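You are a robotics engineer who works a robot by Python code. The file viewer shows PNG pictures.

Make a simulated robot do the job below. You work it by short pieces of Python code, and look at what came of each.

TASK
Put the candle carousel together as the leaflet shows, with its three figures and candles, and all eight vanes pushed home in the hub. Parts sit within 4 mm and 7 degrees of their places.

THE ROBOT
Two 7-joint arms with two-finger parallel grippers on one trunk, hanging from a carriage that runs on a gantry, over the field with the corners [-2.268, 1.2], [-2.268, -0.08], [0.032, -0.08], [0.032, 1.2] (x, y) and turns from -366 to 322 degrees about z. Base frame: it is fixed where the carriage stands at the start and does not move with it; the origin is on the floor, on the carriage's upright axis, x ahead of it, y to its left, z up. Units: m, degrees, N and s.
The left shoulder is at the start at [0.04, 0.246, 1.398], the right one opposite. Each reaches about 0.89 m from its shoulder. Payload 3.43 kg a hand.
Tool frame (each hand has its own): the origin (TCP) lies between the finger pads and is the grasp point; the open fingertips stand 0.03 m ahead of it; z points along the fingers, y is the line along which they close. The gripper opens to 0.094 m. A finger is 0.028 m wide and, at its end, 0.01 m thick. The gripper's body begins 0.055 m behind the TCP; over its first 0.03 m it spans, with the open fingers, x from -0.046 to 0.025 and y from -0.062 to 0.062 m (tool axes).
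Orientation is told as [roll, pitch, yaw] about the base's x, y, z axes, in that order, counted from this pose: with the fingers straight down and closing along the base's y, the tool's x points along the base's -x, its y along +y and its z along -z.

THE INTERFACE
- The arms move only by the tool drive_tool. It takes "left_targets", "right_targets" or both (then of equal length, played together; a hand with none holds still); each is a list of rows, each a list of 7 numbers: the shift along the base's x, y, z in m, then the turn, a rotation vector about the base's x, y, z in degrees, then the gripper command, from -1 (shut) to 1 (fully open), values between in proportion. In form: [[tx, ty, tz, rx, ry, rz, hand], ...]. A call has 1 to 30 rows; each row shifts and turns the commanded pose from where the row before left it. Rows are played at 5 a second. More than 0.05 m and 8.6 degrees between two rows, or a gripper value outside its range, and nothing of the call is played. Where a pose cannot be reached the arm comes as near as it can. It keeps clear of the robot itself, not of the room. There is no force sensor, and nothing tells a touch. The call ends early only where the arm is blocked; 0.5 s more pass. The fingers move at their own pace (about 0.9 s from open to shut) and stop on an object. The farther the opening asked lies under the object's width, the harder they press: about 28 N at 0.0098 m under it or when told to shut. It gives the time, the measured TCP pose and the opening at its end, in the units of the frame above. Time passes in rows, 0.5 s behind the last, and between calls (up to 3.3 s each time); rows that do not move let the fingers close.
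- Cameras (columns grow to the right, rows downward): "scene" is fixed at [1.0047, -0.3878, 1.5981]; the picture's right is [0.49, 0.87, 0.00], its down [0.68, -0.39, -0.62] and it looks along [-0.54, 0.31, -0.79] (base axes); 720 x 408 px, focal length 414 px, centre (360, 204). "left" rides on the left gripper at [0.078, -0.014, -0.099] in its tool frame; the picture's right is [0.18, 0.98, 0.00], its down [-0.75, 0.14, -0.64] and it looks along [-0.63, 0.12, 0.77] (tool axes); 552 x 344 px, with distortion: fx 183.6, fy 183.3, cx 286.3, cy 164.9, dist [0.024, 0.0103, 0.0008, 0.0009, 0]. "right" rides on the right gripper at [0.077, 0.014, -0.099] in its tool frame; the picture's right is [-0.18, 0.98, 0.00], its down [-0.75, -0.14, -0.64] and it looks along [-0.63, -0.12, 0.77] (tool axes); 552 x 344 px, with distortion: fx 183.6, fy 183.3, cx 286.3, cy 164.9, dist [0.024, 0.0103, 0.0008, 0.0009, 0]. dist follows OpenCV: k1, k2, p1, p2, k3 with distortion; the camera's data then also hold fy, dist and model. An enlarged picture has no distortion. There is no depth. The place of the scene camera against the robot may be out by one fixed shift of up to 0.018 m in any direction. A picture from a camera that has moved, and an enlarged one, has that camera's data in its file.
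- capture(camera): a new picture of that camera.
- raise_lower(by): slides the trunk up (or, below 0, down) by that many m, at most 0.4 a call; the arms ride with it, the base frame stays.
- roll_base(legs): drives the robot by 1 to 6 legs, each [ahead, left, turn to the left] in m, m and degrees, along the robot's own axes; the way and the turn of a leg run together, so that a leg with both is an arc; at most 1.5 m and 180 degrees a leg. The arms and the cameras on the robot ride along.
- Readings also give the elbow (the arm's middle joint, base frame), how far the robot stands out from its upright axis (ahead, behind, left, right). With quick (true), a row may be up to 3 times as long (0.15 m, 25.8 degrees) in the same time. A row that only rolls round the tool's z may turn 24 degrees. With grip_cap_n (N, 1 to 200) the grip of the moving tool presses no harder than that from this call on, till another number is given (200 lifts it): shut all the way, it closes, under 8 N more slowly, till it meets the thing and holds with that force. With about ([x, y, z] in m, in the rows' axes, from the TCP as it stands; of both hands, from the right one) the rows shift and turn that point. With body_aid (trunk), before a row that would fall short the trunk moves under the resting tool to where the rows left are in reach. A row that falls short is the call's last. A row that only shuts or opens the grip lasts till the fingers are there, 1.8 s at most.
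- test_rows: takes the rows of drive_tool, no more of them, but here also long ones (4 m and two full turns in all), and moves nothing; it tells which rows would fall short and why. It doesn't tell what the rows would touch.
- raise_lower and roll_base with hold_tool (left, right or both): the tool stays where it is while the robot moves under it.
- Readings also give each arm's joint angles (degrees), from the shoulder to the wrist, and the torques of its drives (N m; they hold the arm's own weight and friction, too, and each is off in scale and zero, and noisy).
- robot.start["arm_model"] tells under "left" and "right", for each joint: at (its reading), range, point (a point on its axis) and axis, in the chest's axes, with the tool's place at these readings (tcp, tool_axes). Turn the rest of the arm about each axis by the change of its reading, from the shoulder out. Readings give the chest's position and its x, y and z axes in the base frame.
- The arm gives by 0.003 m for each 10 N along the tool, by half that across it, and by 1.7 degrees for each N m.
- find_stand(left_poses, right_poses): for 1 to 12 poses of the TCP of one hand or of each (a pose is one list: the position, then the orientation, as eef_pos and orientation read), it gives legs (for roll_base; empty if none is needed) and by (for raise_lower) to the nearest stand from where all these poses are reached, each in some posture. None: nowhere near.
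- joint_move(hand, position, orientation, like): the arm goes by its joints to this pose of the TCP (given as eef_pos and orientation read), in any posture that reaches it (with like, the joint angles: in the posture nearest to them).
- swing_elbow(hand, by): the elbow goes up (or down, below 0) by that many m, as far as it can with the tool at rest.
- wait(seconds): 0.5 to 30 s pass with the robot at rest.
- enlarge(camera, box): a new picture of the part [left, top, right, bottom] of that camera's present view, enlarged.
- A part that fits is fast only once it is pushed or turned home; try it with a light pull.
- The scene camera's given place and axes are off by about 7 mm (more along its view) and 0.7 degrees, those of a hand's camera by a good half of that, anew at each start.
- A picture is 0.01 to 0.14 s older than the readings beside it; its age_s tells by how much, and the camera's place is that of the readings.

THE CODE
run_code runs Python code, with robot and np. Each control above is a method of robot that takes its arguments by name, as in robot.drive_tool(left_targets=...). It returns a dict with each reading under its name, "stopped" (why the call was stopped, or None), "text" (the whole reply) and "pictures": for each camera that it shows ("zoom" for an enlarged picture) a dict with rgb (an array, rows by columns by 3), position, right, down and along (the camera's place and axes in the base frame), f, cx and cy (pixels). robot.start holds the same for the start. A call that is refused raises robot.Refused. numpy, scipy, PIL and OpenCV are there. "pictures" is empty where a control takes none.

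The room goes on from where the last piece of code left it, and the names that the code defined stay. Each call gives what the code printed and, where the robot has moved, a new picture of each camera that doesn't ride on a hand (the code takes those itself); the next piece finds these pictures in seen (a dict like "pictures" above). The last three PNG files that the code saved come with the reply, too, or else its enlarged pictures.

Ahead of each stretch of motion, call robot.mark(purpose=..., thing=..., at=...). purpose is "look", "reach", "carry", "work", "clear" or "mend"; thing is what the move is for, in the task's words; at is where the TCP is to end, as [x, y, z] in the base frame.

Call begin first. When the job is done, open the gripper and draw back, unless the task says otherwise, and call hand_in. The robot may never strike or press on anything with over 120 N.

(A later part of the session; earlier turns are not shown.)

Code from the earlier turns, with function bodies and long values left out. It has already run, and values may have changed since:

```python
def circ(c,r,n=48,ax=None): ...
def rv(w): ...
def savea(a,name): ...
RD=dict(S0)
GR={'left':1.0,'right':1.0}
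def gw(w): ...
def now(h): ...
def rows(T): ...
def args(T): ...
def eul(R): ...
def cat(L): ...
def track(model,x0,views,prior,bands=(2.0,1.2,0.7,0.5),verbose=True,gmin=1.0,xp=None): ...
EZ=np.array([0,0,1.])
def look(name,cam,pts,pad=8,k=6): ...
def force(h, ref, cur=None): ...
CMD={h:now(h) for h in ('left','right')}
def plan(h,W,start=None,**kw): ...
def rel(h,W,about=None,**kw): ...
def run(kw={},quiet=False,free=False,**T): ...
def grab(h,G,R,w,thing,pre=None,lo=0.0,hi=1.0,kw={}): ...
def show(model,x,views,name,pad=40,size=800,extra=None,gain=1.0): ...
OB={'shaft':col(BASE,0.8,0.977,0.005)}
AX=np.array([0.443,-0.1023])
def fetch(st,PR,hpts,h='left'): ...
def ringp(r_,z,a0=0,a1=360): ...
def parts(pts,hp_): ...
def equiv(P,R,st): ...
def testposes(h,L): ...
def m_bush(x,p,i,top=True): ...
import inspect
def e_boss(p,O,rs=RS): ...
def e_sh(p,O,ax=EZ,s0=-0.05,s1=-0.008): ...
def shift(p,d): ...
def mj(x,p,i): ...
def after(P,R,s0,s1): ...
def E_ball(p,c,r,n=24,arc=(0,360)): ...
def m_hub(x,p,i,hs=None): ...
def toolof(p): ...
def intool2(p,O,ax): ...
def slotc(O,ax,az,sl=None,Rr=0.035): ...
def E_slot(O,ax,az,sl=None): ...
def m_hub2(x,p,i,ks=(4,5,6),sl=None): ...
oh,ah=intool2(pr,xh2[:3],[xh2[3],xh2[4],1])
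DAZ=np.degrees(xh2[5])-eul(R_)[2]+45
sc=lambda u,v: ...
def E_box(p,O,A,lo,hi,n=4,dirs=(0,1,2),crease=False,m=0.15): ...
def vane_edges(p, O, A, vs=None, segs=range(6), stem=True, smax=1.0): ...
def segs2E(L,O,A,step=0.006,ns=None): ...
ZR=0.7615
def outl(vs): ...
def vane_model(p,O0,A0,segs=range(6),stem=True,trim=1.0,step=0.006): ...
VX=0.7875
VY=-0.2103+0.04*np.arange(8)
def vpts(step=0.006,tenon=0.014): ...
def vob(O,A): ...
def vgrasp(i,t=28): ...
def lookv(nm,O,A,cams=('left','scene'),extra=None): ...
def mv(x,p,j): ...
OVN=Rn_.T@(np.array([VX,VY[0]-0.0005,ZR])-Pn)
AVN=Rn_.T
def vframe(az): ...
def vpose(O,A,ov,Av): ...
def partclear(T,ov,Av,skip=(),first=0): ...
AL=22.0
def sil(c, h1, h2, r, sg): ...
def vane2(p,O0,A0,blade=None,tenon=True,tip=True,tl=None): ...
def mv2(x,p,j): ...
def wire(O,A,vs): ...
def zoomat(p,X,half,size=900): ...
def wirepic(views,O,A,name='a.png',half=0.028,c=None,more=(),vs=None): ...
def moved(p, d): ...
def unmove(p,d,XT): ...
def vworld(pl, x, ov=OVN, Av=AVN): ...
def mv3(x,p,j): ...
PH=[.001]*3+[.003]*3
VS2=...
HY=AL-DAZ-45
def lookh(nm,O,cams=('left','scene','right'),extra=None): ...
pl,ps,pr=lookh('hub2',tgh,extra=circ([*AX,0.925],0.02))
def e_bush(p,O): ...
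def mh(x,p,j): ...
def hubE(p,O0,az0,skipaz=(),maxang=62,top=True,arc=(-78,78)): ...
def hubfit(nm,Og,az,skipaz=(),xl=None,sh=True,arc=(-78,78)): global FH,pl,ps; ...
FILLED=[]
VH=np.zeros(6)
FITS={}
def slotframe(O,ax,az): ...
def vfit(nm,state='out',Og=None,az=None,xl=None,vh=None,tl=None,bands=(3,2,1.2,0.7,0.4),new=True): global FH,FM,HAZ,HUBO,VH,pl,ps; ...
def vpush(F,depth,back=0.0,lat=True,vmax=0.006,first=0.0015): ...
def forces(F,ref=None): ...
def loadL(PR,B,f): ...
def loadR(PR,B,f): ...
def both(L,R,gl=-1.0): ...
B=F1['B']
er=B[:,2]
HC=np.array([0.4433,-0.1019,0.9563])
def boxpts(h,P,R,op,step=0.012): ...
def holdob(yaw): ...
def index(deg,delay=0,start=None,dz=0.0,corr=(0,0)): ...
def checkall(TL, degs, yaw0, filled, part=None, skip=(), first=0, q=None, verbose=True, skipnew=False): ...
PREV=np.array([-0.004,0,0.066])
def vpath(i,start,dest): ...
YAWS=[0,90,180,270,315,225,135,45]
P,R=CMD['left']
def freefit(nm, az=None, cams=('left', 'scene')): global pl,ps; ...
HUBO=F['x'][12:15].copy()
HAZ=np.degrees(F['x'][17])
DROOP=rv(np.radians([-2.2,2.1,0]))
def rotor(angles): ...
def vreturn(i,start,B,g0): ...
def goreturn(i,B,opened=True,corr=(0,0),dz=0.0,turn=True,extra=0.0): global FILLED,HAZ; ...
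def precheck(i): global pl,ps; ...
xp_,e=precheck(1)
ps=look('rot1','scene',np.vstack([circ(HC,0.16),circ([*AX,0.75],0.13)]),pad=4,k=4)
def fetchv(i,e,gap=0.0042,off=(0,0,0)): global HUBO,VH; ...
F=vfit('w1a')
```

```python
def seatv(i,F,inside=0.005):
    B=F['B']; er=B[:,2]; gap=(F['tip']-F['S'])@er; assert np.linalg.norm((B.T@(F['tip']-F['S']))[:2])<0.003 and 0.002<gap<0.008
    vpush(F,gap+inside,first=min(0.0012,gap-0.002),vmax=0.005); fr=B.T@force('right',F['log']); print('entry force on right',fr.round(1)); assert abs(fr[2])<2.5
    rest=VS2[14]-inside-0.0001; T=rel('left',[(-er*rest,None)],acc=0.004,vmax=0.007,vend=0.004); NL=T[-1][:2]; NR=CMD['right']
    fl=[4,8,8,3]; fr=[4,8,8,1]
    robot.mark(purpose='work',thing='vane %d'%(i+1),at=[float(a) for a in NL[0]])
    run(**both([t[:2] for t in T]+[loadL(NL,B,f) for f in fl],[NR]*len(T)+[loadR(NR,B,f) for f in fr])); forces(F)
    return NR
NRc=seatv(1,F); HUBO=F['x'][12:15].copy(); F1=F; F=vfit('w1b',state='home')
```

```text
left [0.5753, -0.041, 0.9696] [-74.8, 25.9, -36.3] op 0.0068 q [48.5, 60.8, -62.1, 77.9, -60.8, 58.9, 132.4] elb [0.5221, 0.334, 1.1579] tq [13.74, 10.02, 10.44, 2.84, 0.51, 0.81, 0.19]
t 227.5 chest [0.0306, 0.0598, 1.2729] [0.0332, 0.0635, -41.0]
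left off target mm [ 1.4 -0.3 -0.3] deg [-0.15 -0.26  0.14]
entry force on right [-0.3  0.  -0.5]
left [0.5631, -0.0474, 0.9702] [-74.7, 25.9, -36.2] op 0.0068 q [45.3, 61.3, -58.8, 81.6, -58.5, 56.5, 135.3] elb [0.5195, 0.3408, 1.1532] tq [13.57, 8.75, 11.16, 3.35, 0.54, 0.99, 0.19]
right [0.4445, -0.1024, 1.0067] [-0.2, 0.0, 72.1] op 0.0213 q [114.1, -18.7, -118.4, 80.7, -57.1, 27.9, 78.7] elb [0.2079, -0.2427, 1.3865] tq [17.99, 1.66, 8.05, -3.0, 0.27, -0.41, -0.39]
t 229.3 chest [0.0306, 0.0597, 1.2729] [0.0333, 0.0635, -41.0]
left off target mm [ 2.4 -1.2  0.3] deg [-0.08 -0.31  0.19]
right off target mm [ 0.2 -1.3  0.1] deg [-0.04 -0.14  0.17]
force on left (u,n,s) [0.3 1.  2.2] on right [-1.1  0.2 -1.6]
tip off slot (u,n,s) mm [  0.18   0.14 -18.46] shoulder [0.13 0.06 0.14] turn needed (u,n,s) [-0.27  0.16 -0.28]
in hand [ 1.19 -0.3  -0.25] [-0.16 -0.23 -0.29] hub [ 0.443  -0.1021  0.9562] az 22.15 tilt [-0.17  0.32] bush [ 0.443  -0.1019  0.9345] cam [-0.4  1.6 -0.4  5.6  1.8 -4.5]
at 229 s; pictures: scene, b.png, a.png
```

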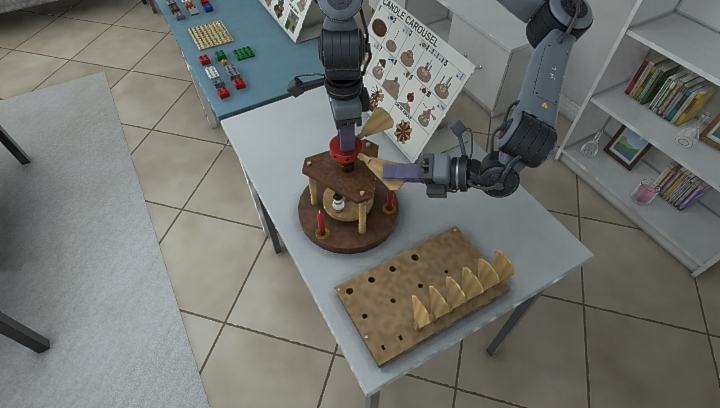

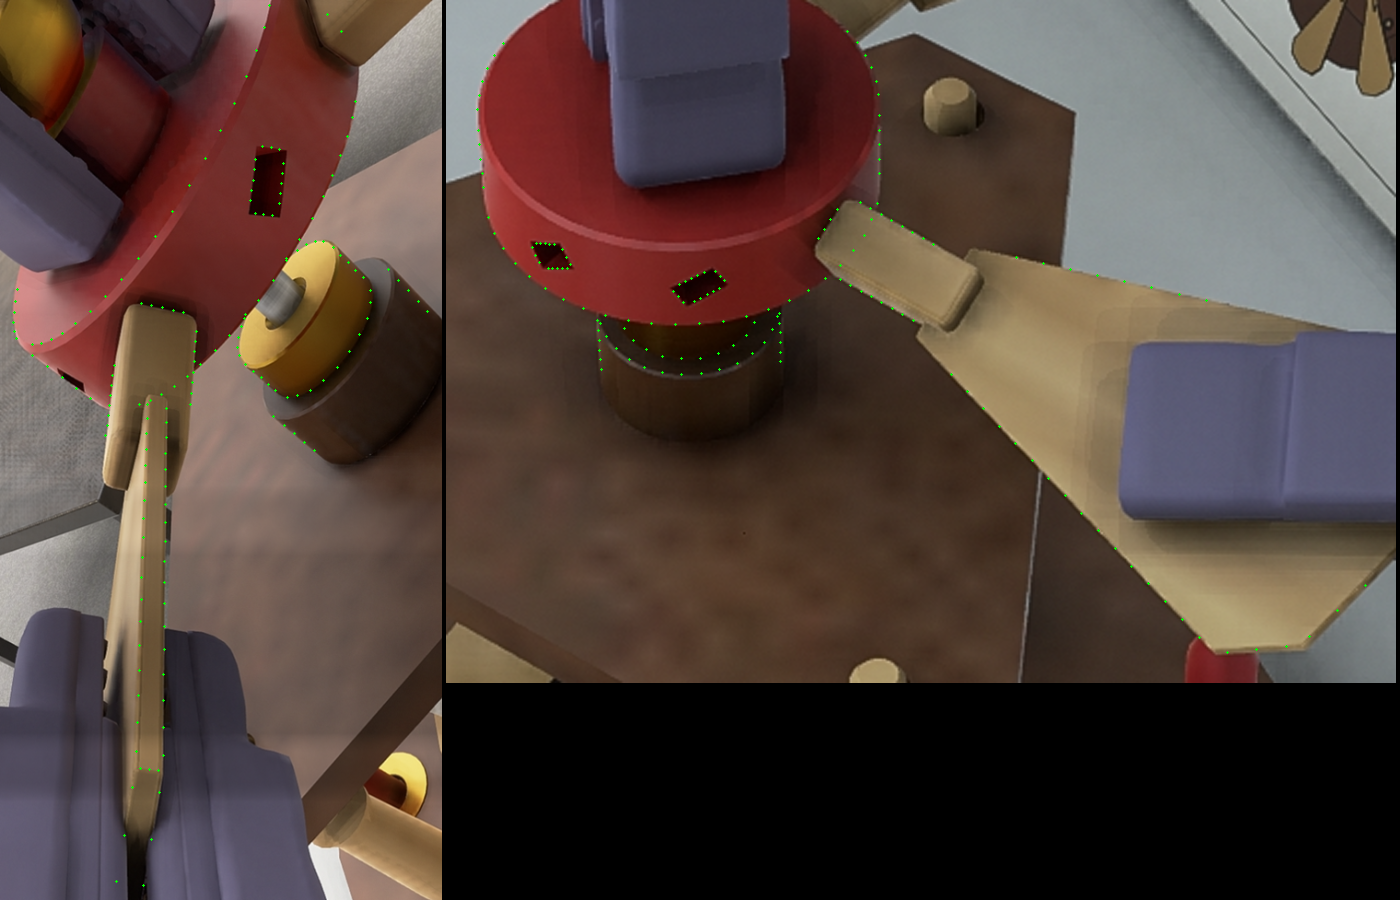

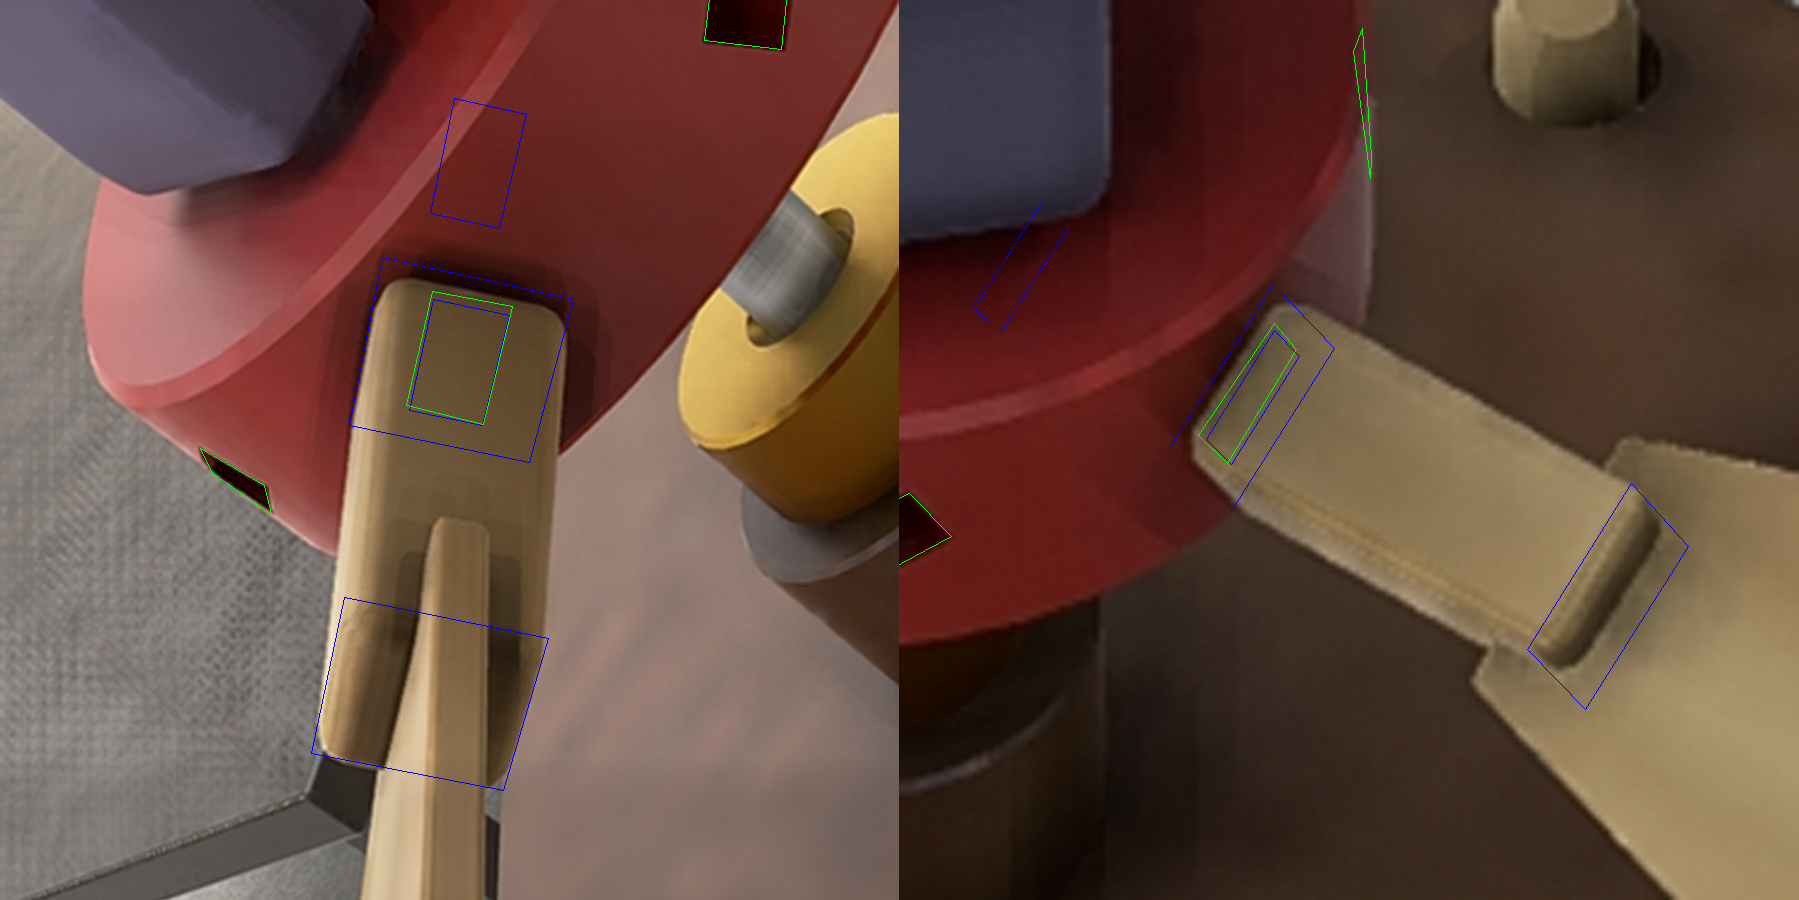

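```python
def goreturn(i,B,corr=(0,0),dz=0.0,extra=0.0):
    global FILLED,HAZ
    filled=[YAWS[i-1]-y for y in YAWS[:i]]; dg=YAWS[i]-YAWS[i-1]; sk=['v%d'%j for j in range(i)]
    T=vreturn(i,CMD['left'],B,gw(0.030)); TR,degs=index(dg+extra,delay=5,corr=corr,dz=dz,start=NRc); TR[0]=(*CMD['right'],GR['right'])
    b,o=checkall(T,degs,HY+YAWS[i-1],filled,skip=sk,first=1); assert b['hand-fixed'][0]>0.008 and b['hand-rotor'][0]>0.004 and b['arm-rotor'][0]>0.02
    Rw,n=args(dict(left=T,right=TR)); txt=robot.test_rows(**{h+'_targets':a for h,a in Rw.items()})['text']; assert txt.startswith('every'),txt
    P,R=CMD['left']; robot.mark(purpose='clear',thing='vane %d'%i,at=[float(a) for a in P+0.068*B[:,2]]); run(left=[(P,R,-1.0),(P,R,gw(0.030))],quiet=True); assert RD['left_opening']>0.026
    robot.mark(purpose='reach',thing='vane %d'%(i+1),at=[float(a) for a in vgrasp(i)[0]]); run(left=T,right=TR); FILLED=[YAWS[i]-y for y in YAWS[:i]]; HAZ=AL
def rotpic(nm,k=4):
    ps=look(nm,'scene',np.vstack([circ(HC,0.16),circ([*AX,0.75],0.13)]),pad=4,k=k); savea(ps['rgb'],'b.png'); return ps
goreturn(2,F1['B']); xp_,e=precheck(2); _=rotpic('rot2')
```

```text
19 rows {'hand-fixed': (0.015, (18, 2)), 'hand-rotor': (0.011, (1, 1)), 'hand-holder': (0.0587, (17, 10)), 'arm-rotor': (0.1301, 1), 'arm-holder': (0.0805, 17)} err 0.0001 margin [90. 54. 57. 54. 14. 47. 18.]
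left off target mm [-1.2  0.8  0.1] deg [-0.01 -0.36 -0.35]
left [0.779, -0.1315, 0.924] [0.2, -28.0, -0.2] op 0.0208 q [78.9, 30.7, -89.2, 56.0, -67.9, -30.5, 151.7] elb [0.5466, 0.133, 1.2175] tq [21.95, 1.15, 9.03, 0.08, 0.6, -0.51, 0.12]
right [0.4426, -0.1024, 1.0073] [0.3, 0.3, 162.0] op 0.0213 q [113.6, -18.5, -118.1, 80.8, -57.7, 27.2, -11.5] elb [0.2095, -0.2442, 1.3879] tq [18.21, 1.76, 8.79, -2.73, 0.05, -0.12, -0.41]
t 234.7 chest [0.0315, 0.0596, 1.2758] [0.0333, 0.0635, -41.0]
left off target mm [ 3.  -0.7  0.4] deg [ 0.18 -0.   -0.11]
right off target mm [-0.5 -0.8  0.7] deg [-0.37 -0.15  0.07]
fit [ 0.7876 -0.1307  0.0193 -0.0064  0.0016 -0.0003  0.0006] sd*1e3 [0.09 0.06 0.46 1.29 0.43 0.08 0.63] inliers ['28/44', '41/54']
hand error mm [2.6 0.5 1.1]
at 235 s; pictures: scene, a.png, b.png
```

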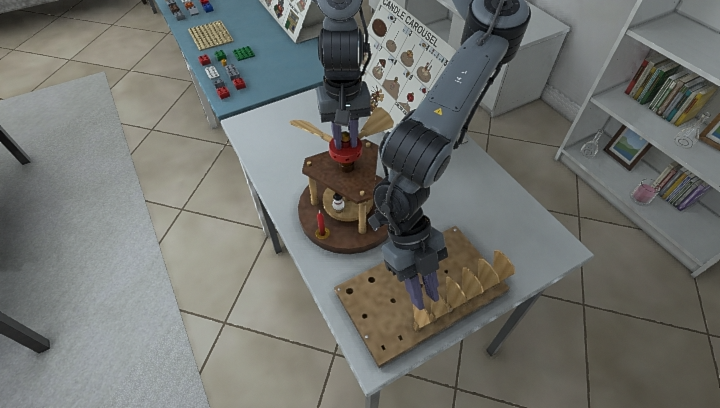

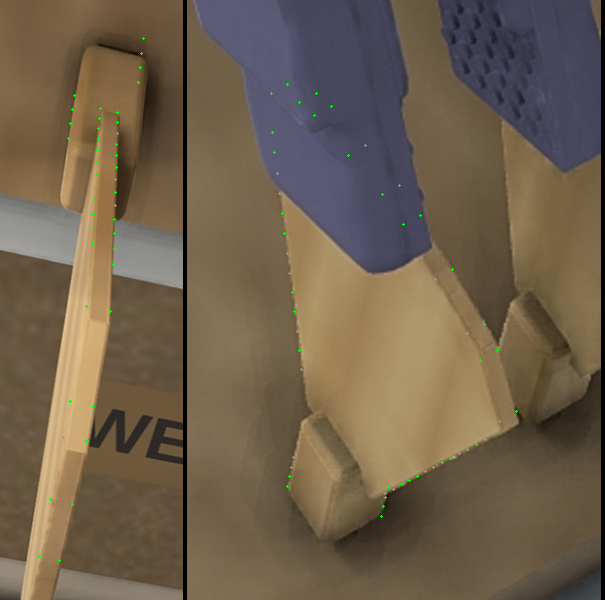

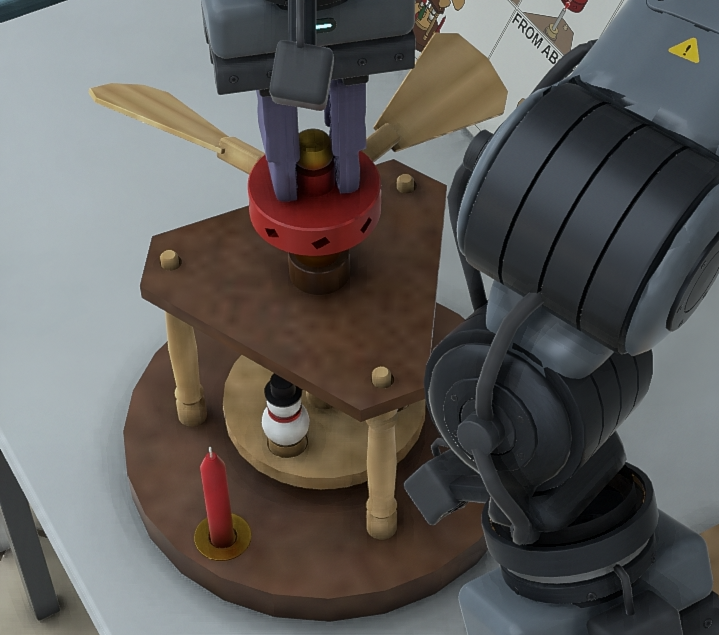

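```python
exec(inspect.getsource(fetchv).replace("-0.0007,","-0.0001,"))
B_=slotframe(HC,EZ,np.radians(AL))[1]
fetchv(2,e,off=-0.0005*B_[:,0]-0.0005*B_[:,2]); F=vfit('w2a')
```

```text
left [0.7803, -0.1315, 0.8568] [0.7, -28.1, -0.3] op 0.0066 q [73.1, 26.3, -90.6, 46.6, -58.9, -29.8, 146.0] elb [0.5335, 0.1132, 1.1806] tq [22.83, -0.38, 8.96, 1.21, 0.92, -0.04, 0.27]
t 237.6 chest [0.0316, 0.0599, 1.2758] [0.0333, 0.0635, -41.0]
left off target mm [ 0.4 -0.3 -0.8] deg [ 0.62 -0.1   0.03]
22 rows {'hand-fixed': (0.017, (0, 1)), 'part-fixed': (0.0183, 13), 'hand-rotor': (0.0845, (21, 0)), 'part-rotor': (0.0013, 21), 'hand-holder': (0.0722, (3, 10)), 'arm-rotor': (0.1737, 0), 'arm-holder': (0.0772, 0)} err 0.0001 margin [89. 48. 57. 39.  0. 58. 24.]
left [0.5835, -0.0387, 0.9703] [-74.6, 26.4, -36.4] op 0.0066 q [51.2, 59.8, -64.5, 74.8, -63.3, 60.3, 129.9] elb [0.5284, 0.3246, 1.1611] tq [14.49, 8.6, 11.09, 2.07, 0.53, 0.75, 0.24]
t 242.5 chest [0.0317, 0.0591, 1.274] [0.0333, 0.0635, -41.0]
left off target mm [ 0.5 -0.7  1. ] deg [ 0.29  0.04 -0.05]
tip off slot (u,n,s) mm [-0.8   0.44  5.29] shoulder [-0.87  0.47 23.89] turn needed (u,n,s) [ 0.09  0.21 -0.77]
in hand [-0.26 -0.32  1.05] [-0.11 -0.23 -0.29] hub [ 0.4434 -0.1021  0.9563] az 21.80 tilt [-0.48  0.4 ] bush [ 0.443  -0.1018  0.9344] cam [ 0.5  1.  -0.1  5.2  0.7 -0.3]
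at 242 s; pictures: scene, b.png, a.png
```

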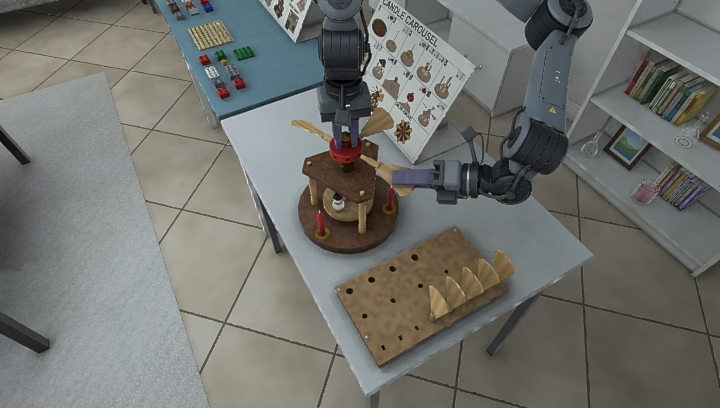

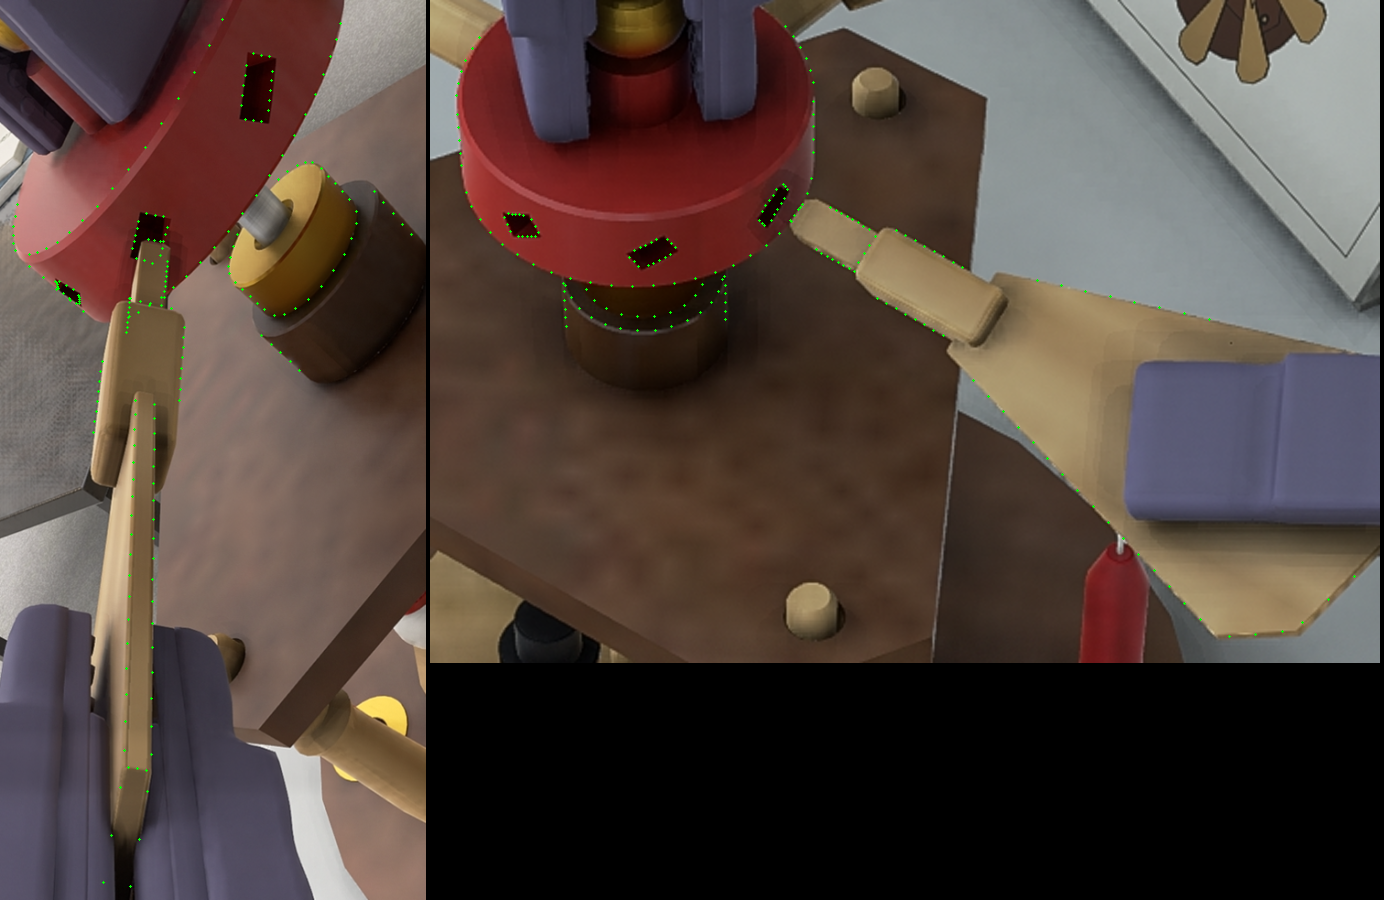

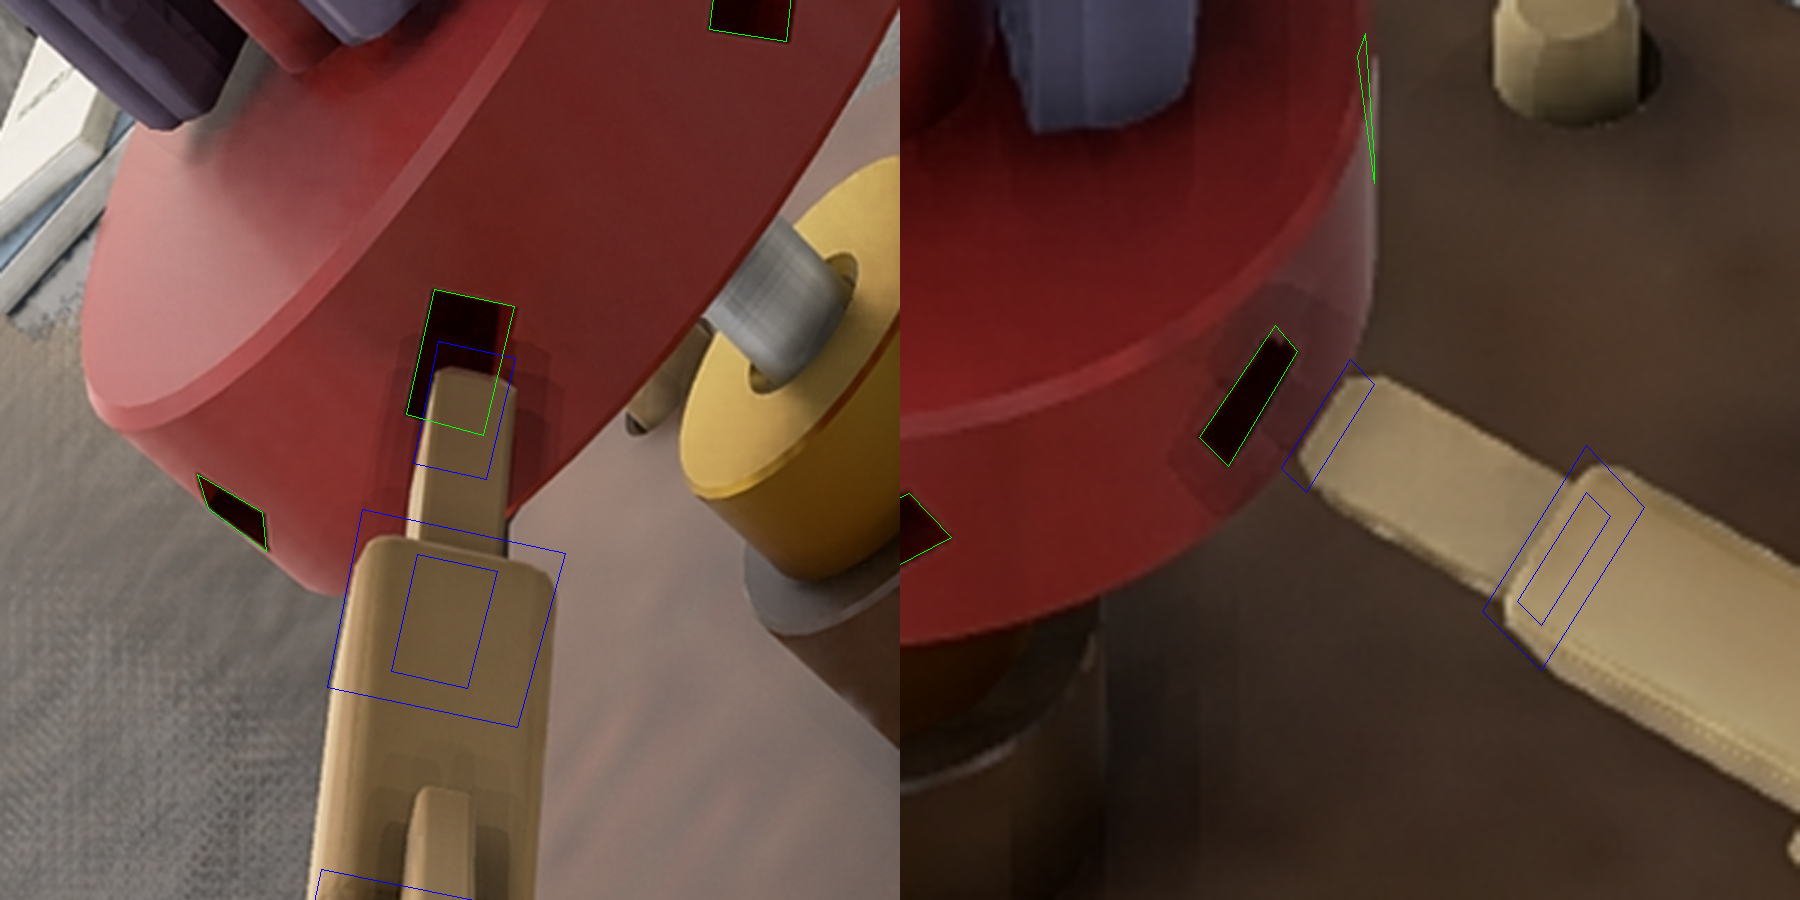

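```python
NRc=seatv(2,F); HUBO=F['x'][12:15].copy(); F1=F; F=vfit('w2b',state='home')
```

```text
left [0.5729, -0.0436, 0.9708] [-74.7, 26.3, -36.6] op 0.0066 q [48.9, 60.1, -61.9, 77.4, -61.8, 58.5, 132.1] elb [0.5242, 0.3274, 1.1614] tq [13.77, 8.62, 11.21, 2.46, 0.53, 0.93, 0.13]
t 243.6 chest [0.0317, 0.0591, 1.274] [0.0333, 0.0635, -41.0]
left off target mm [-0.8 -0.9  1.6] deg [ 0.16  0.01 -0.21]
entry force on right [ 0.6  0.1 -0.2]
left [0.5624, -0.0485, 0.9702] [-74.6, 26.3, -36.6] op 0.0066 q [46.2, 60.4, -59.1, 80.5, -60.1, 56.5, 134.4] elb [0.52, 0.3326, 1.1545] tq [14.4, 8.36, 10.85, 2.74, 0.7, 0.94, 0.15]
right [0.4426, -0.1014, 1.0084] [-0.1, 0.3, 161.7] op 0.0211 q [113.6, -18.2, -117.9, 80.9, -57.7, 27.1, -11.2] elb [0.2077, -0.246, 1.3866] tq [17.9, 1.66, 9.71, -2.25, 0.41, -0.13, -0.36]
t 245.5 chest [0.0317, 0.059, 1.274] [0.0332, 0.0635, -41.0]
left off target mm [ 1.9 -0.4  1.1] deg [ 0.23 -0.04 -0.25]
right off target mm [-0.6  0.1  1.8] deg [-0.02 -0.21 -0.23]
force on left (u,n,s) [-0.1  0.4  1.2] on right [ 1.7  0.5 -0.8]
tip off slot (u,n,s) mm [  0.27  -0.33 -18.54] shoulder [ 0.34 -0.23  0.06] turn needed (u,n,s) [ 0.31 -0.23 -0.76]
in hand [ 0.02 -0.01  0.72] [-0.02 -0.19 -0.15] hub [ 0.4438 -0.1025  0.956 ] az 21.86 tilt [-0.83  0.11] bush [ 0.4431 -0.1019  0.9344] cam [-0.8 -0.1  0.   5.1  2.2 -1.6]
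at 245 s; pictures: scene, b.png, a.png
```

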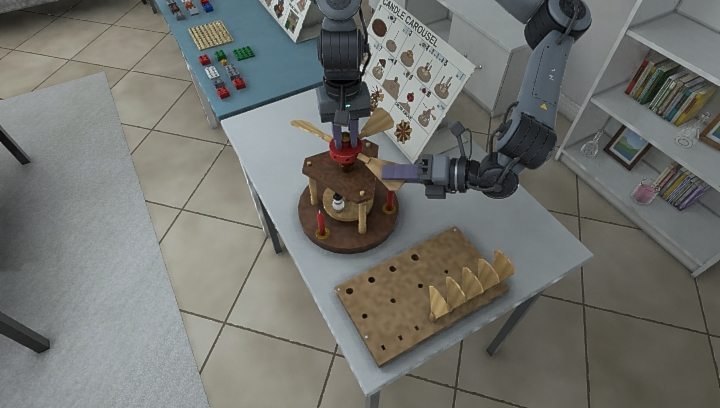

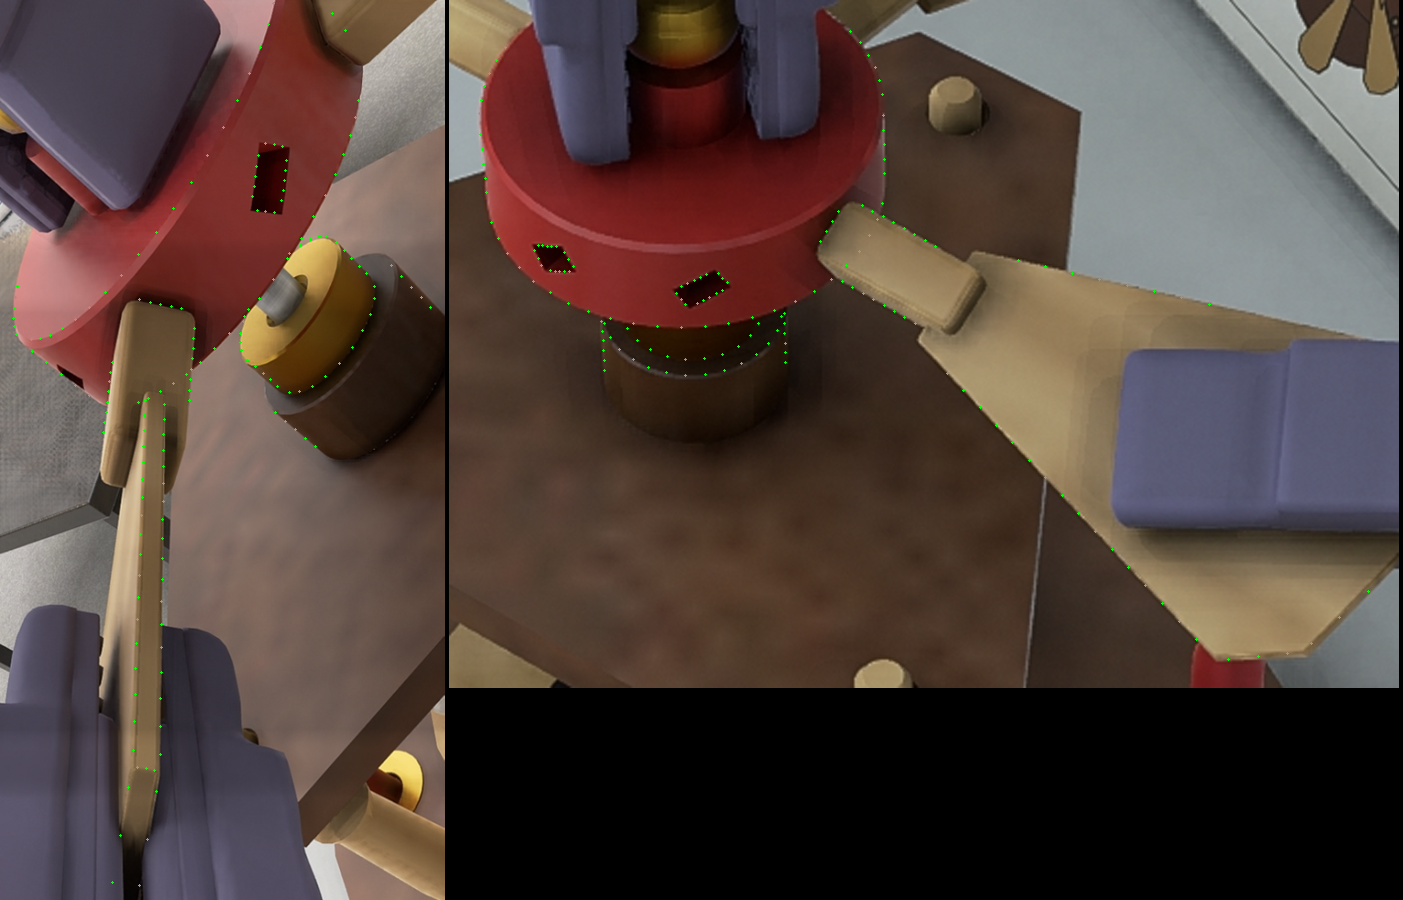

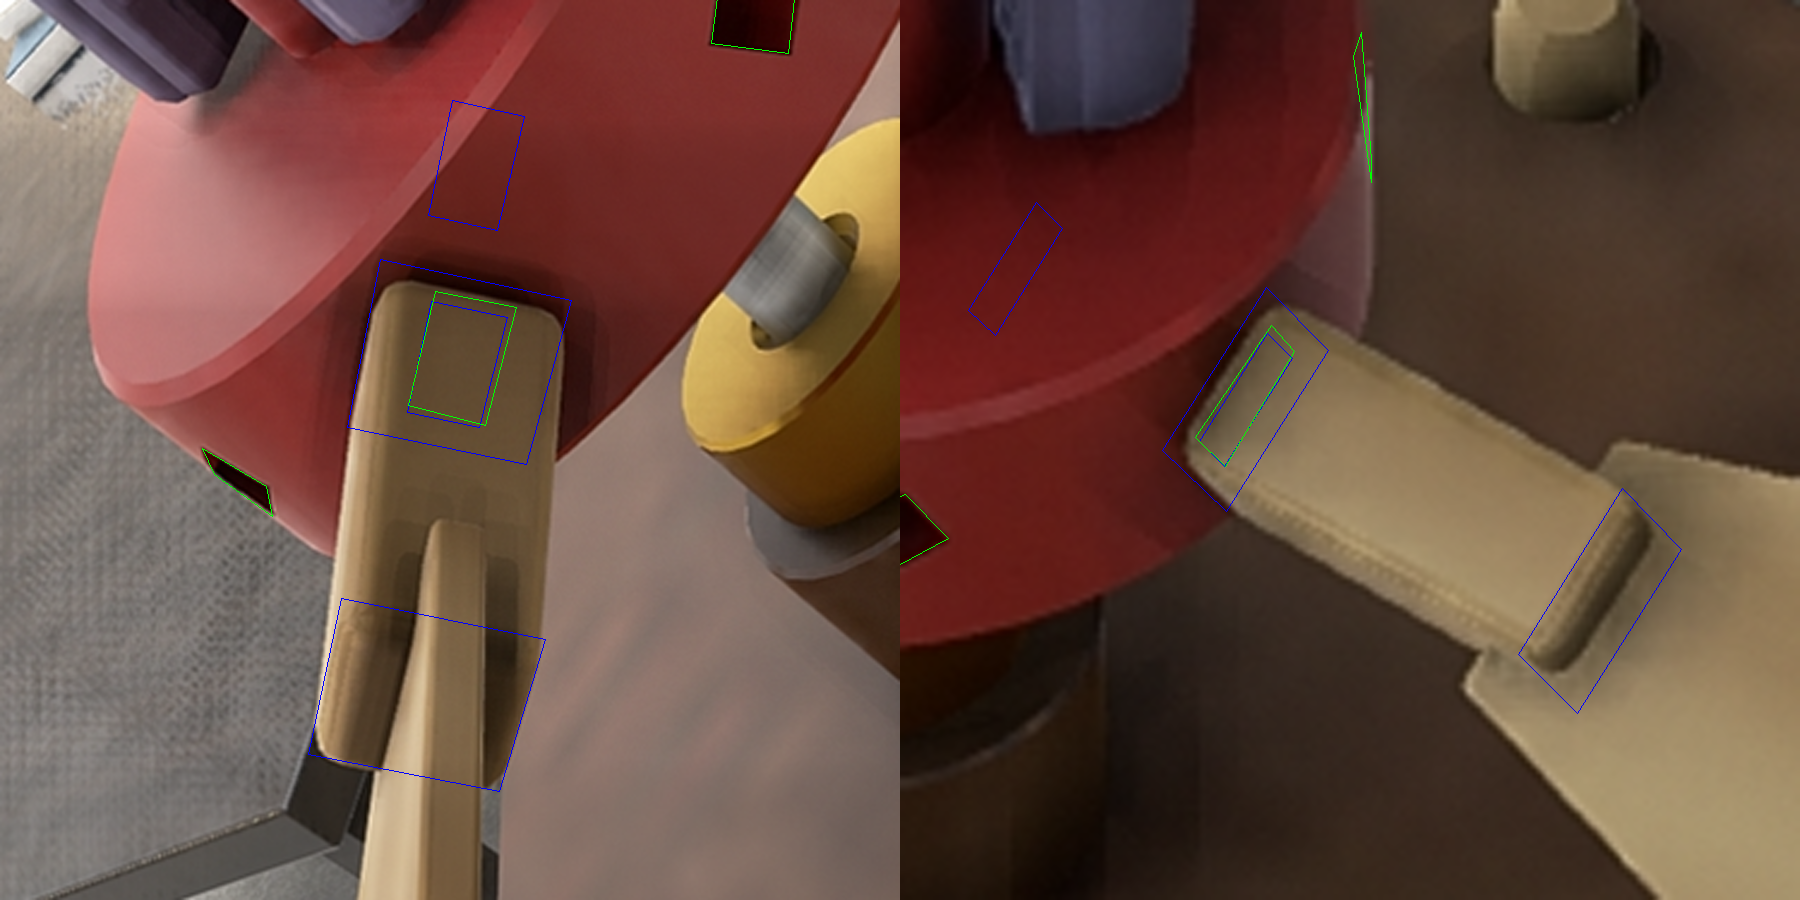

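```python
def hubinhand(nm):
    P,R=now('right'); O=P+R@oh; pr=look(nm,'right',np.vstack([circ(O,0.05),circ(O+[0,0,0.06],0.02)]),pad=10)
    P,R=toolof(pr); O=P+R@oh; yaw=eul(R)[2]; a0=np.radians(yaw+180+DAZ)
    ks=[k for k in (-1,0,1) if all(abs((yaw+180+DAZ+45*k-(AL+f)+180)%360-180)>10 for f in FILLED+[0])]
    x=track(lambda x,p,i:m_hub2(x,p,i,ks=ks),[*O,*(R@ah)[:2],a0],[pr],[.001,.001,.001,.01,.01,.02],bands=(2,1.2,0.7,0.5),verbose=False)
    o,a=intool2(pr,x[:3],[x[3],x[4],1]); print('hub in hand',(o*1e3).round(2),'was',(oh*1e3).round(2),'axis',a.round(4),'turned %.2f'%np.degrees(x[5]-a0),ks)
    show(lambda x,p,i:m_hub2(x,p,i,ks=ks),x,[pr],'c.png',pad=80,size=800)
hubinhand('hub6')
```

```text
hub in hand [ 1.06  0.07 49.66] was [ 0.77  0.09 49.69] axis [-0.0037 -0.0005 -1.    ] turned 0.32 [-1, 0]
at 245 s; pictures: c.png
```

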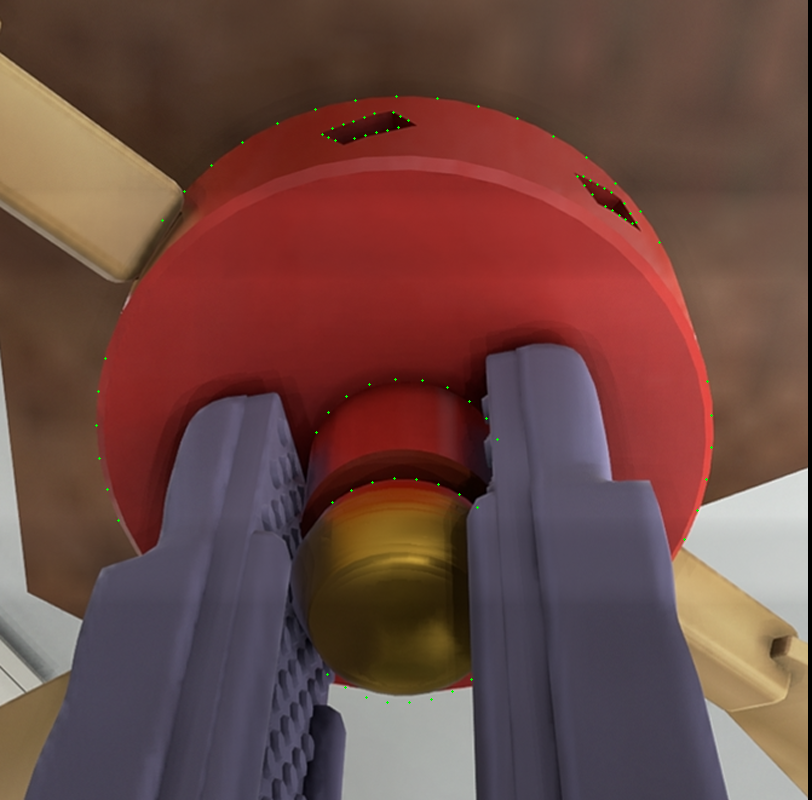

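```python
goreturn(3,F1['B']); xp_,e=precheck(3); _=rotpic('rot3')
```

```text
19 rows {'hand-fixed': (0.015, (18, 2)), 'hand-rotor': (0.0107, (1, 1)), 'hand-holder': (0.078, (15, 11)), 'arm-rotor': (0.1285, 1), 'arm-holder': (0.0858, 18)} err 0.0001 margin [92. 61. 60. 59. 13. 47. 18.]
left off target mm [ 2.1 -1.   1.4] deg [ 0.23 -0.04 -0.25]
left [0.7771, -0.0914, 0.9236] [0.2, -28.2, -0.1] op 0.0206 q [77.2, 38.2, -86.7, 64.8, -68.8, -32.6, 152.4] elb [0.5574, 0.1737, 1.2134] tq [20.6, 2.32, 9.74, 1.08, 0.55, -0.51, 0.18]
right [0.4438, -0.1014, 1.007] [0.1, 0.2, -108.2] op 0.0211 q [115.0, -18.8, -119.6, 81.3, -55.1, 28.7, -99.9] elb [0.2067, -0.2401, 1.3917] tq [17.6, 1.9, 8.5, -2.83, 0.15, -0.02, -0.41]
t 251.2 chest [0.0317, 0.059, 1.2742] [0.0333, 0.0635, -41.0]
left off target mm [ 1.1 -0.6 -0. ] deg [ 0.18 -0.2  -0.01]
right off target mm [0.3 1.3 0.4] deg [ 0.11 -0.15 -0.13]
fit [ 0.7876 -0.0908  0.0184 -0.0062  0.0018 -0.0005  0.0006] sd*1e3 [0.08 0.06 0.45 1.22 0.43 0.08 0.62] inliers ['27/44', '46/54']
hand error mm [ 3.1 -0.4  2.2]
at 251 s; pictures: scene, a.png, b.png
```

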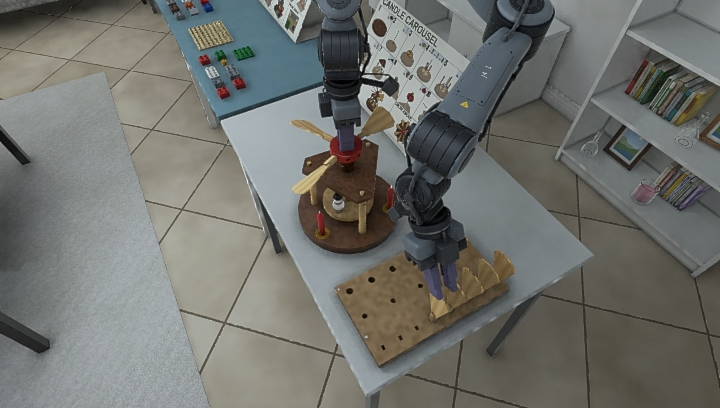

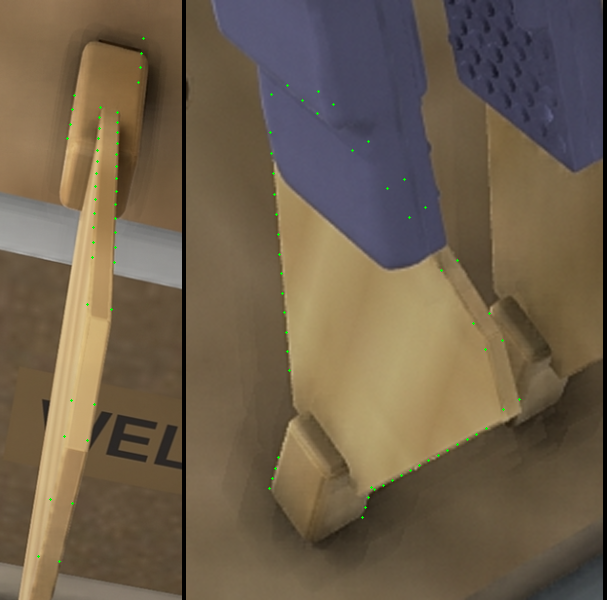

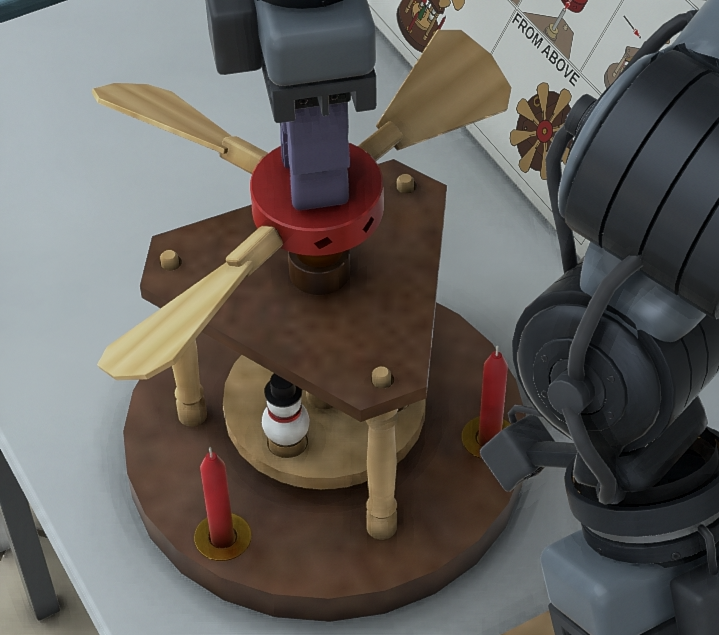

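```python
def fetchv(i,e,gap=0.0037,off=(0,0,0),al=None):
    global VH,HUBO,HAZ
    al=AL if al is None else al; G,Rv=vgrasp(i); c=np.array([-0.0002,0.0003-e[1]*0.4,0.0002])
    grab('left',G+c,Rv,0.018,'vane %d'%(i+1),lo=0.0055,hi=0.0078); sk=['v%d'%j for j in range(i+1)]
    S,B=slotframe(HC,EZ,np.radians(al)); Ph,Rh=vpose(S+(VS2[14]+gap)*B[:,2],B,OVN,AVN)
    T=vpath(i,CMD['left'],(Ph+np.array(off),Rh)); b,o=checkall(T,[al-AL],HY+YAWS[i],FILLED,part=1,skip=sk); assert min(b['hand-fixed'][0],b['part-fixed'][0],b['hand-rotor'][0],b['arm-rotor'][0])>0.008 and b['part-rotor'][0]>0
    txt=robot.test_rows(left_targets=rows(T))['text']; assert txt.startswith('every'),txt
    robot.mark(purpose='carry',thing='vane %d'%(i+1),at=[float(a) for a in Ph-(VS2[14]+gap)*B[:,2]]); run(left=T); del OB['v%d'%i]; VH=np.zeros(6); HUBO=HC.copy(); HAZ=al
fetchv(3,e); F=vfit('w3a')
```

```text
left [0.7811, -0.0896, 0.8579] [0.3, -28.1, -0.1] op 0.0067 q [71.4, 35.2, -88.2, 57.5, -59.3, -32.3, 146.8] elb [0.5469, 0.1649, 1.1803] tq [21.08, 1.99, 9.73, 0.62, 0.7, -0.44, 0.16]
t 253.2 chest [0.0317, 0.059, 1.2742] [0.0333, 0.0635, -41.0]
left off target mm [1.3 0.7 0.1] deg [ 0.26 -0.1   0.04]
22 rows {'hand-fixed': (0.0161, (0, 1)), 'part-fixed': (0.0191, 13), 'hand-rotor': (0.0844, (21, 0)), 'part-rotor': (0.0014, 21), 'hand-holder': (0.0921, (21, 2)), 'arm-rotor': (0.1629, 0), 'arm-holder': (0.0663, 0)} err 0.0001 margin [91. 57. 59. 52.  0. 57. 22.]
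left [0.5844, -0.0376, 0.9715] [-74.6, 26.0, -36.3] op 0.0067 q [52.2, 60.4, -67.1, 75.1, -60.6, 61.1, 131.1] elb [0.5264, 0.3236, 1.1689] tq [14.55, 9.16, 10.59, 1.61, 0.46, 0.98, 0.11]
t 258.0 chest [0.0312, 0.0601, 1.2776] [0.0332, 0.0635, -41.0]
left off target mm [1.3 0.8 2.4] deg [ 0.05 -0.28  0.05]
tip off slot (u,n,s) mm [-1.39  0.11  4.48] shoulder [-1.45  0.14 23.07] turn needed (u,n,s) [0.07 0.18 0.59]
in hand [-1.52 -0.19 -0.31] [-0.03 -0.11 -0.54] hub [ 0.4432 -0.1013  0.9564] az 21.92 tilt [-0.25 -0.25] bush [ 0.4431 -0.1014  0.9345] cam [-0.9  0.5 -1.1  0.4 -2.3 -0.2]
at 258 s; pictures: scene, b.png, a.png
```

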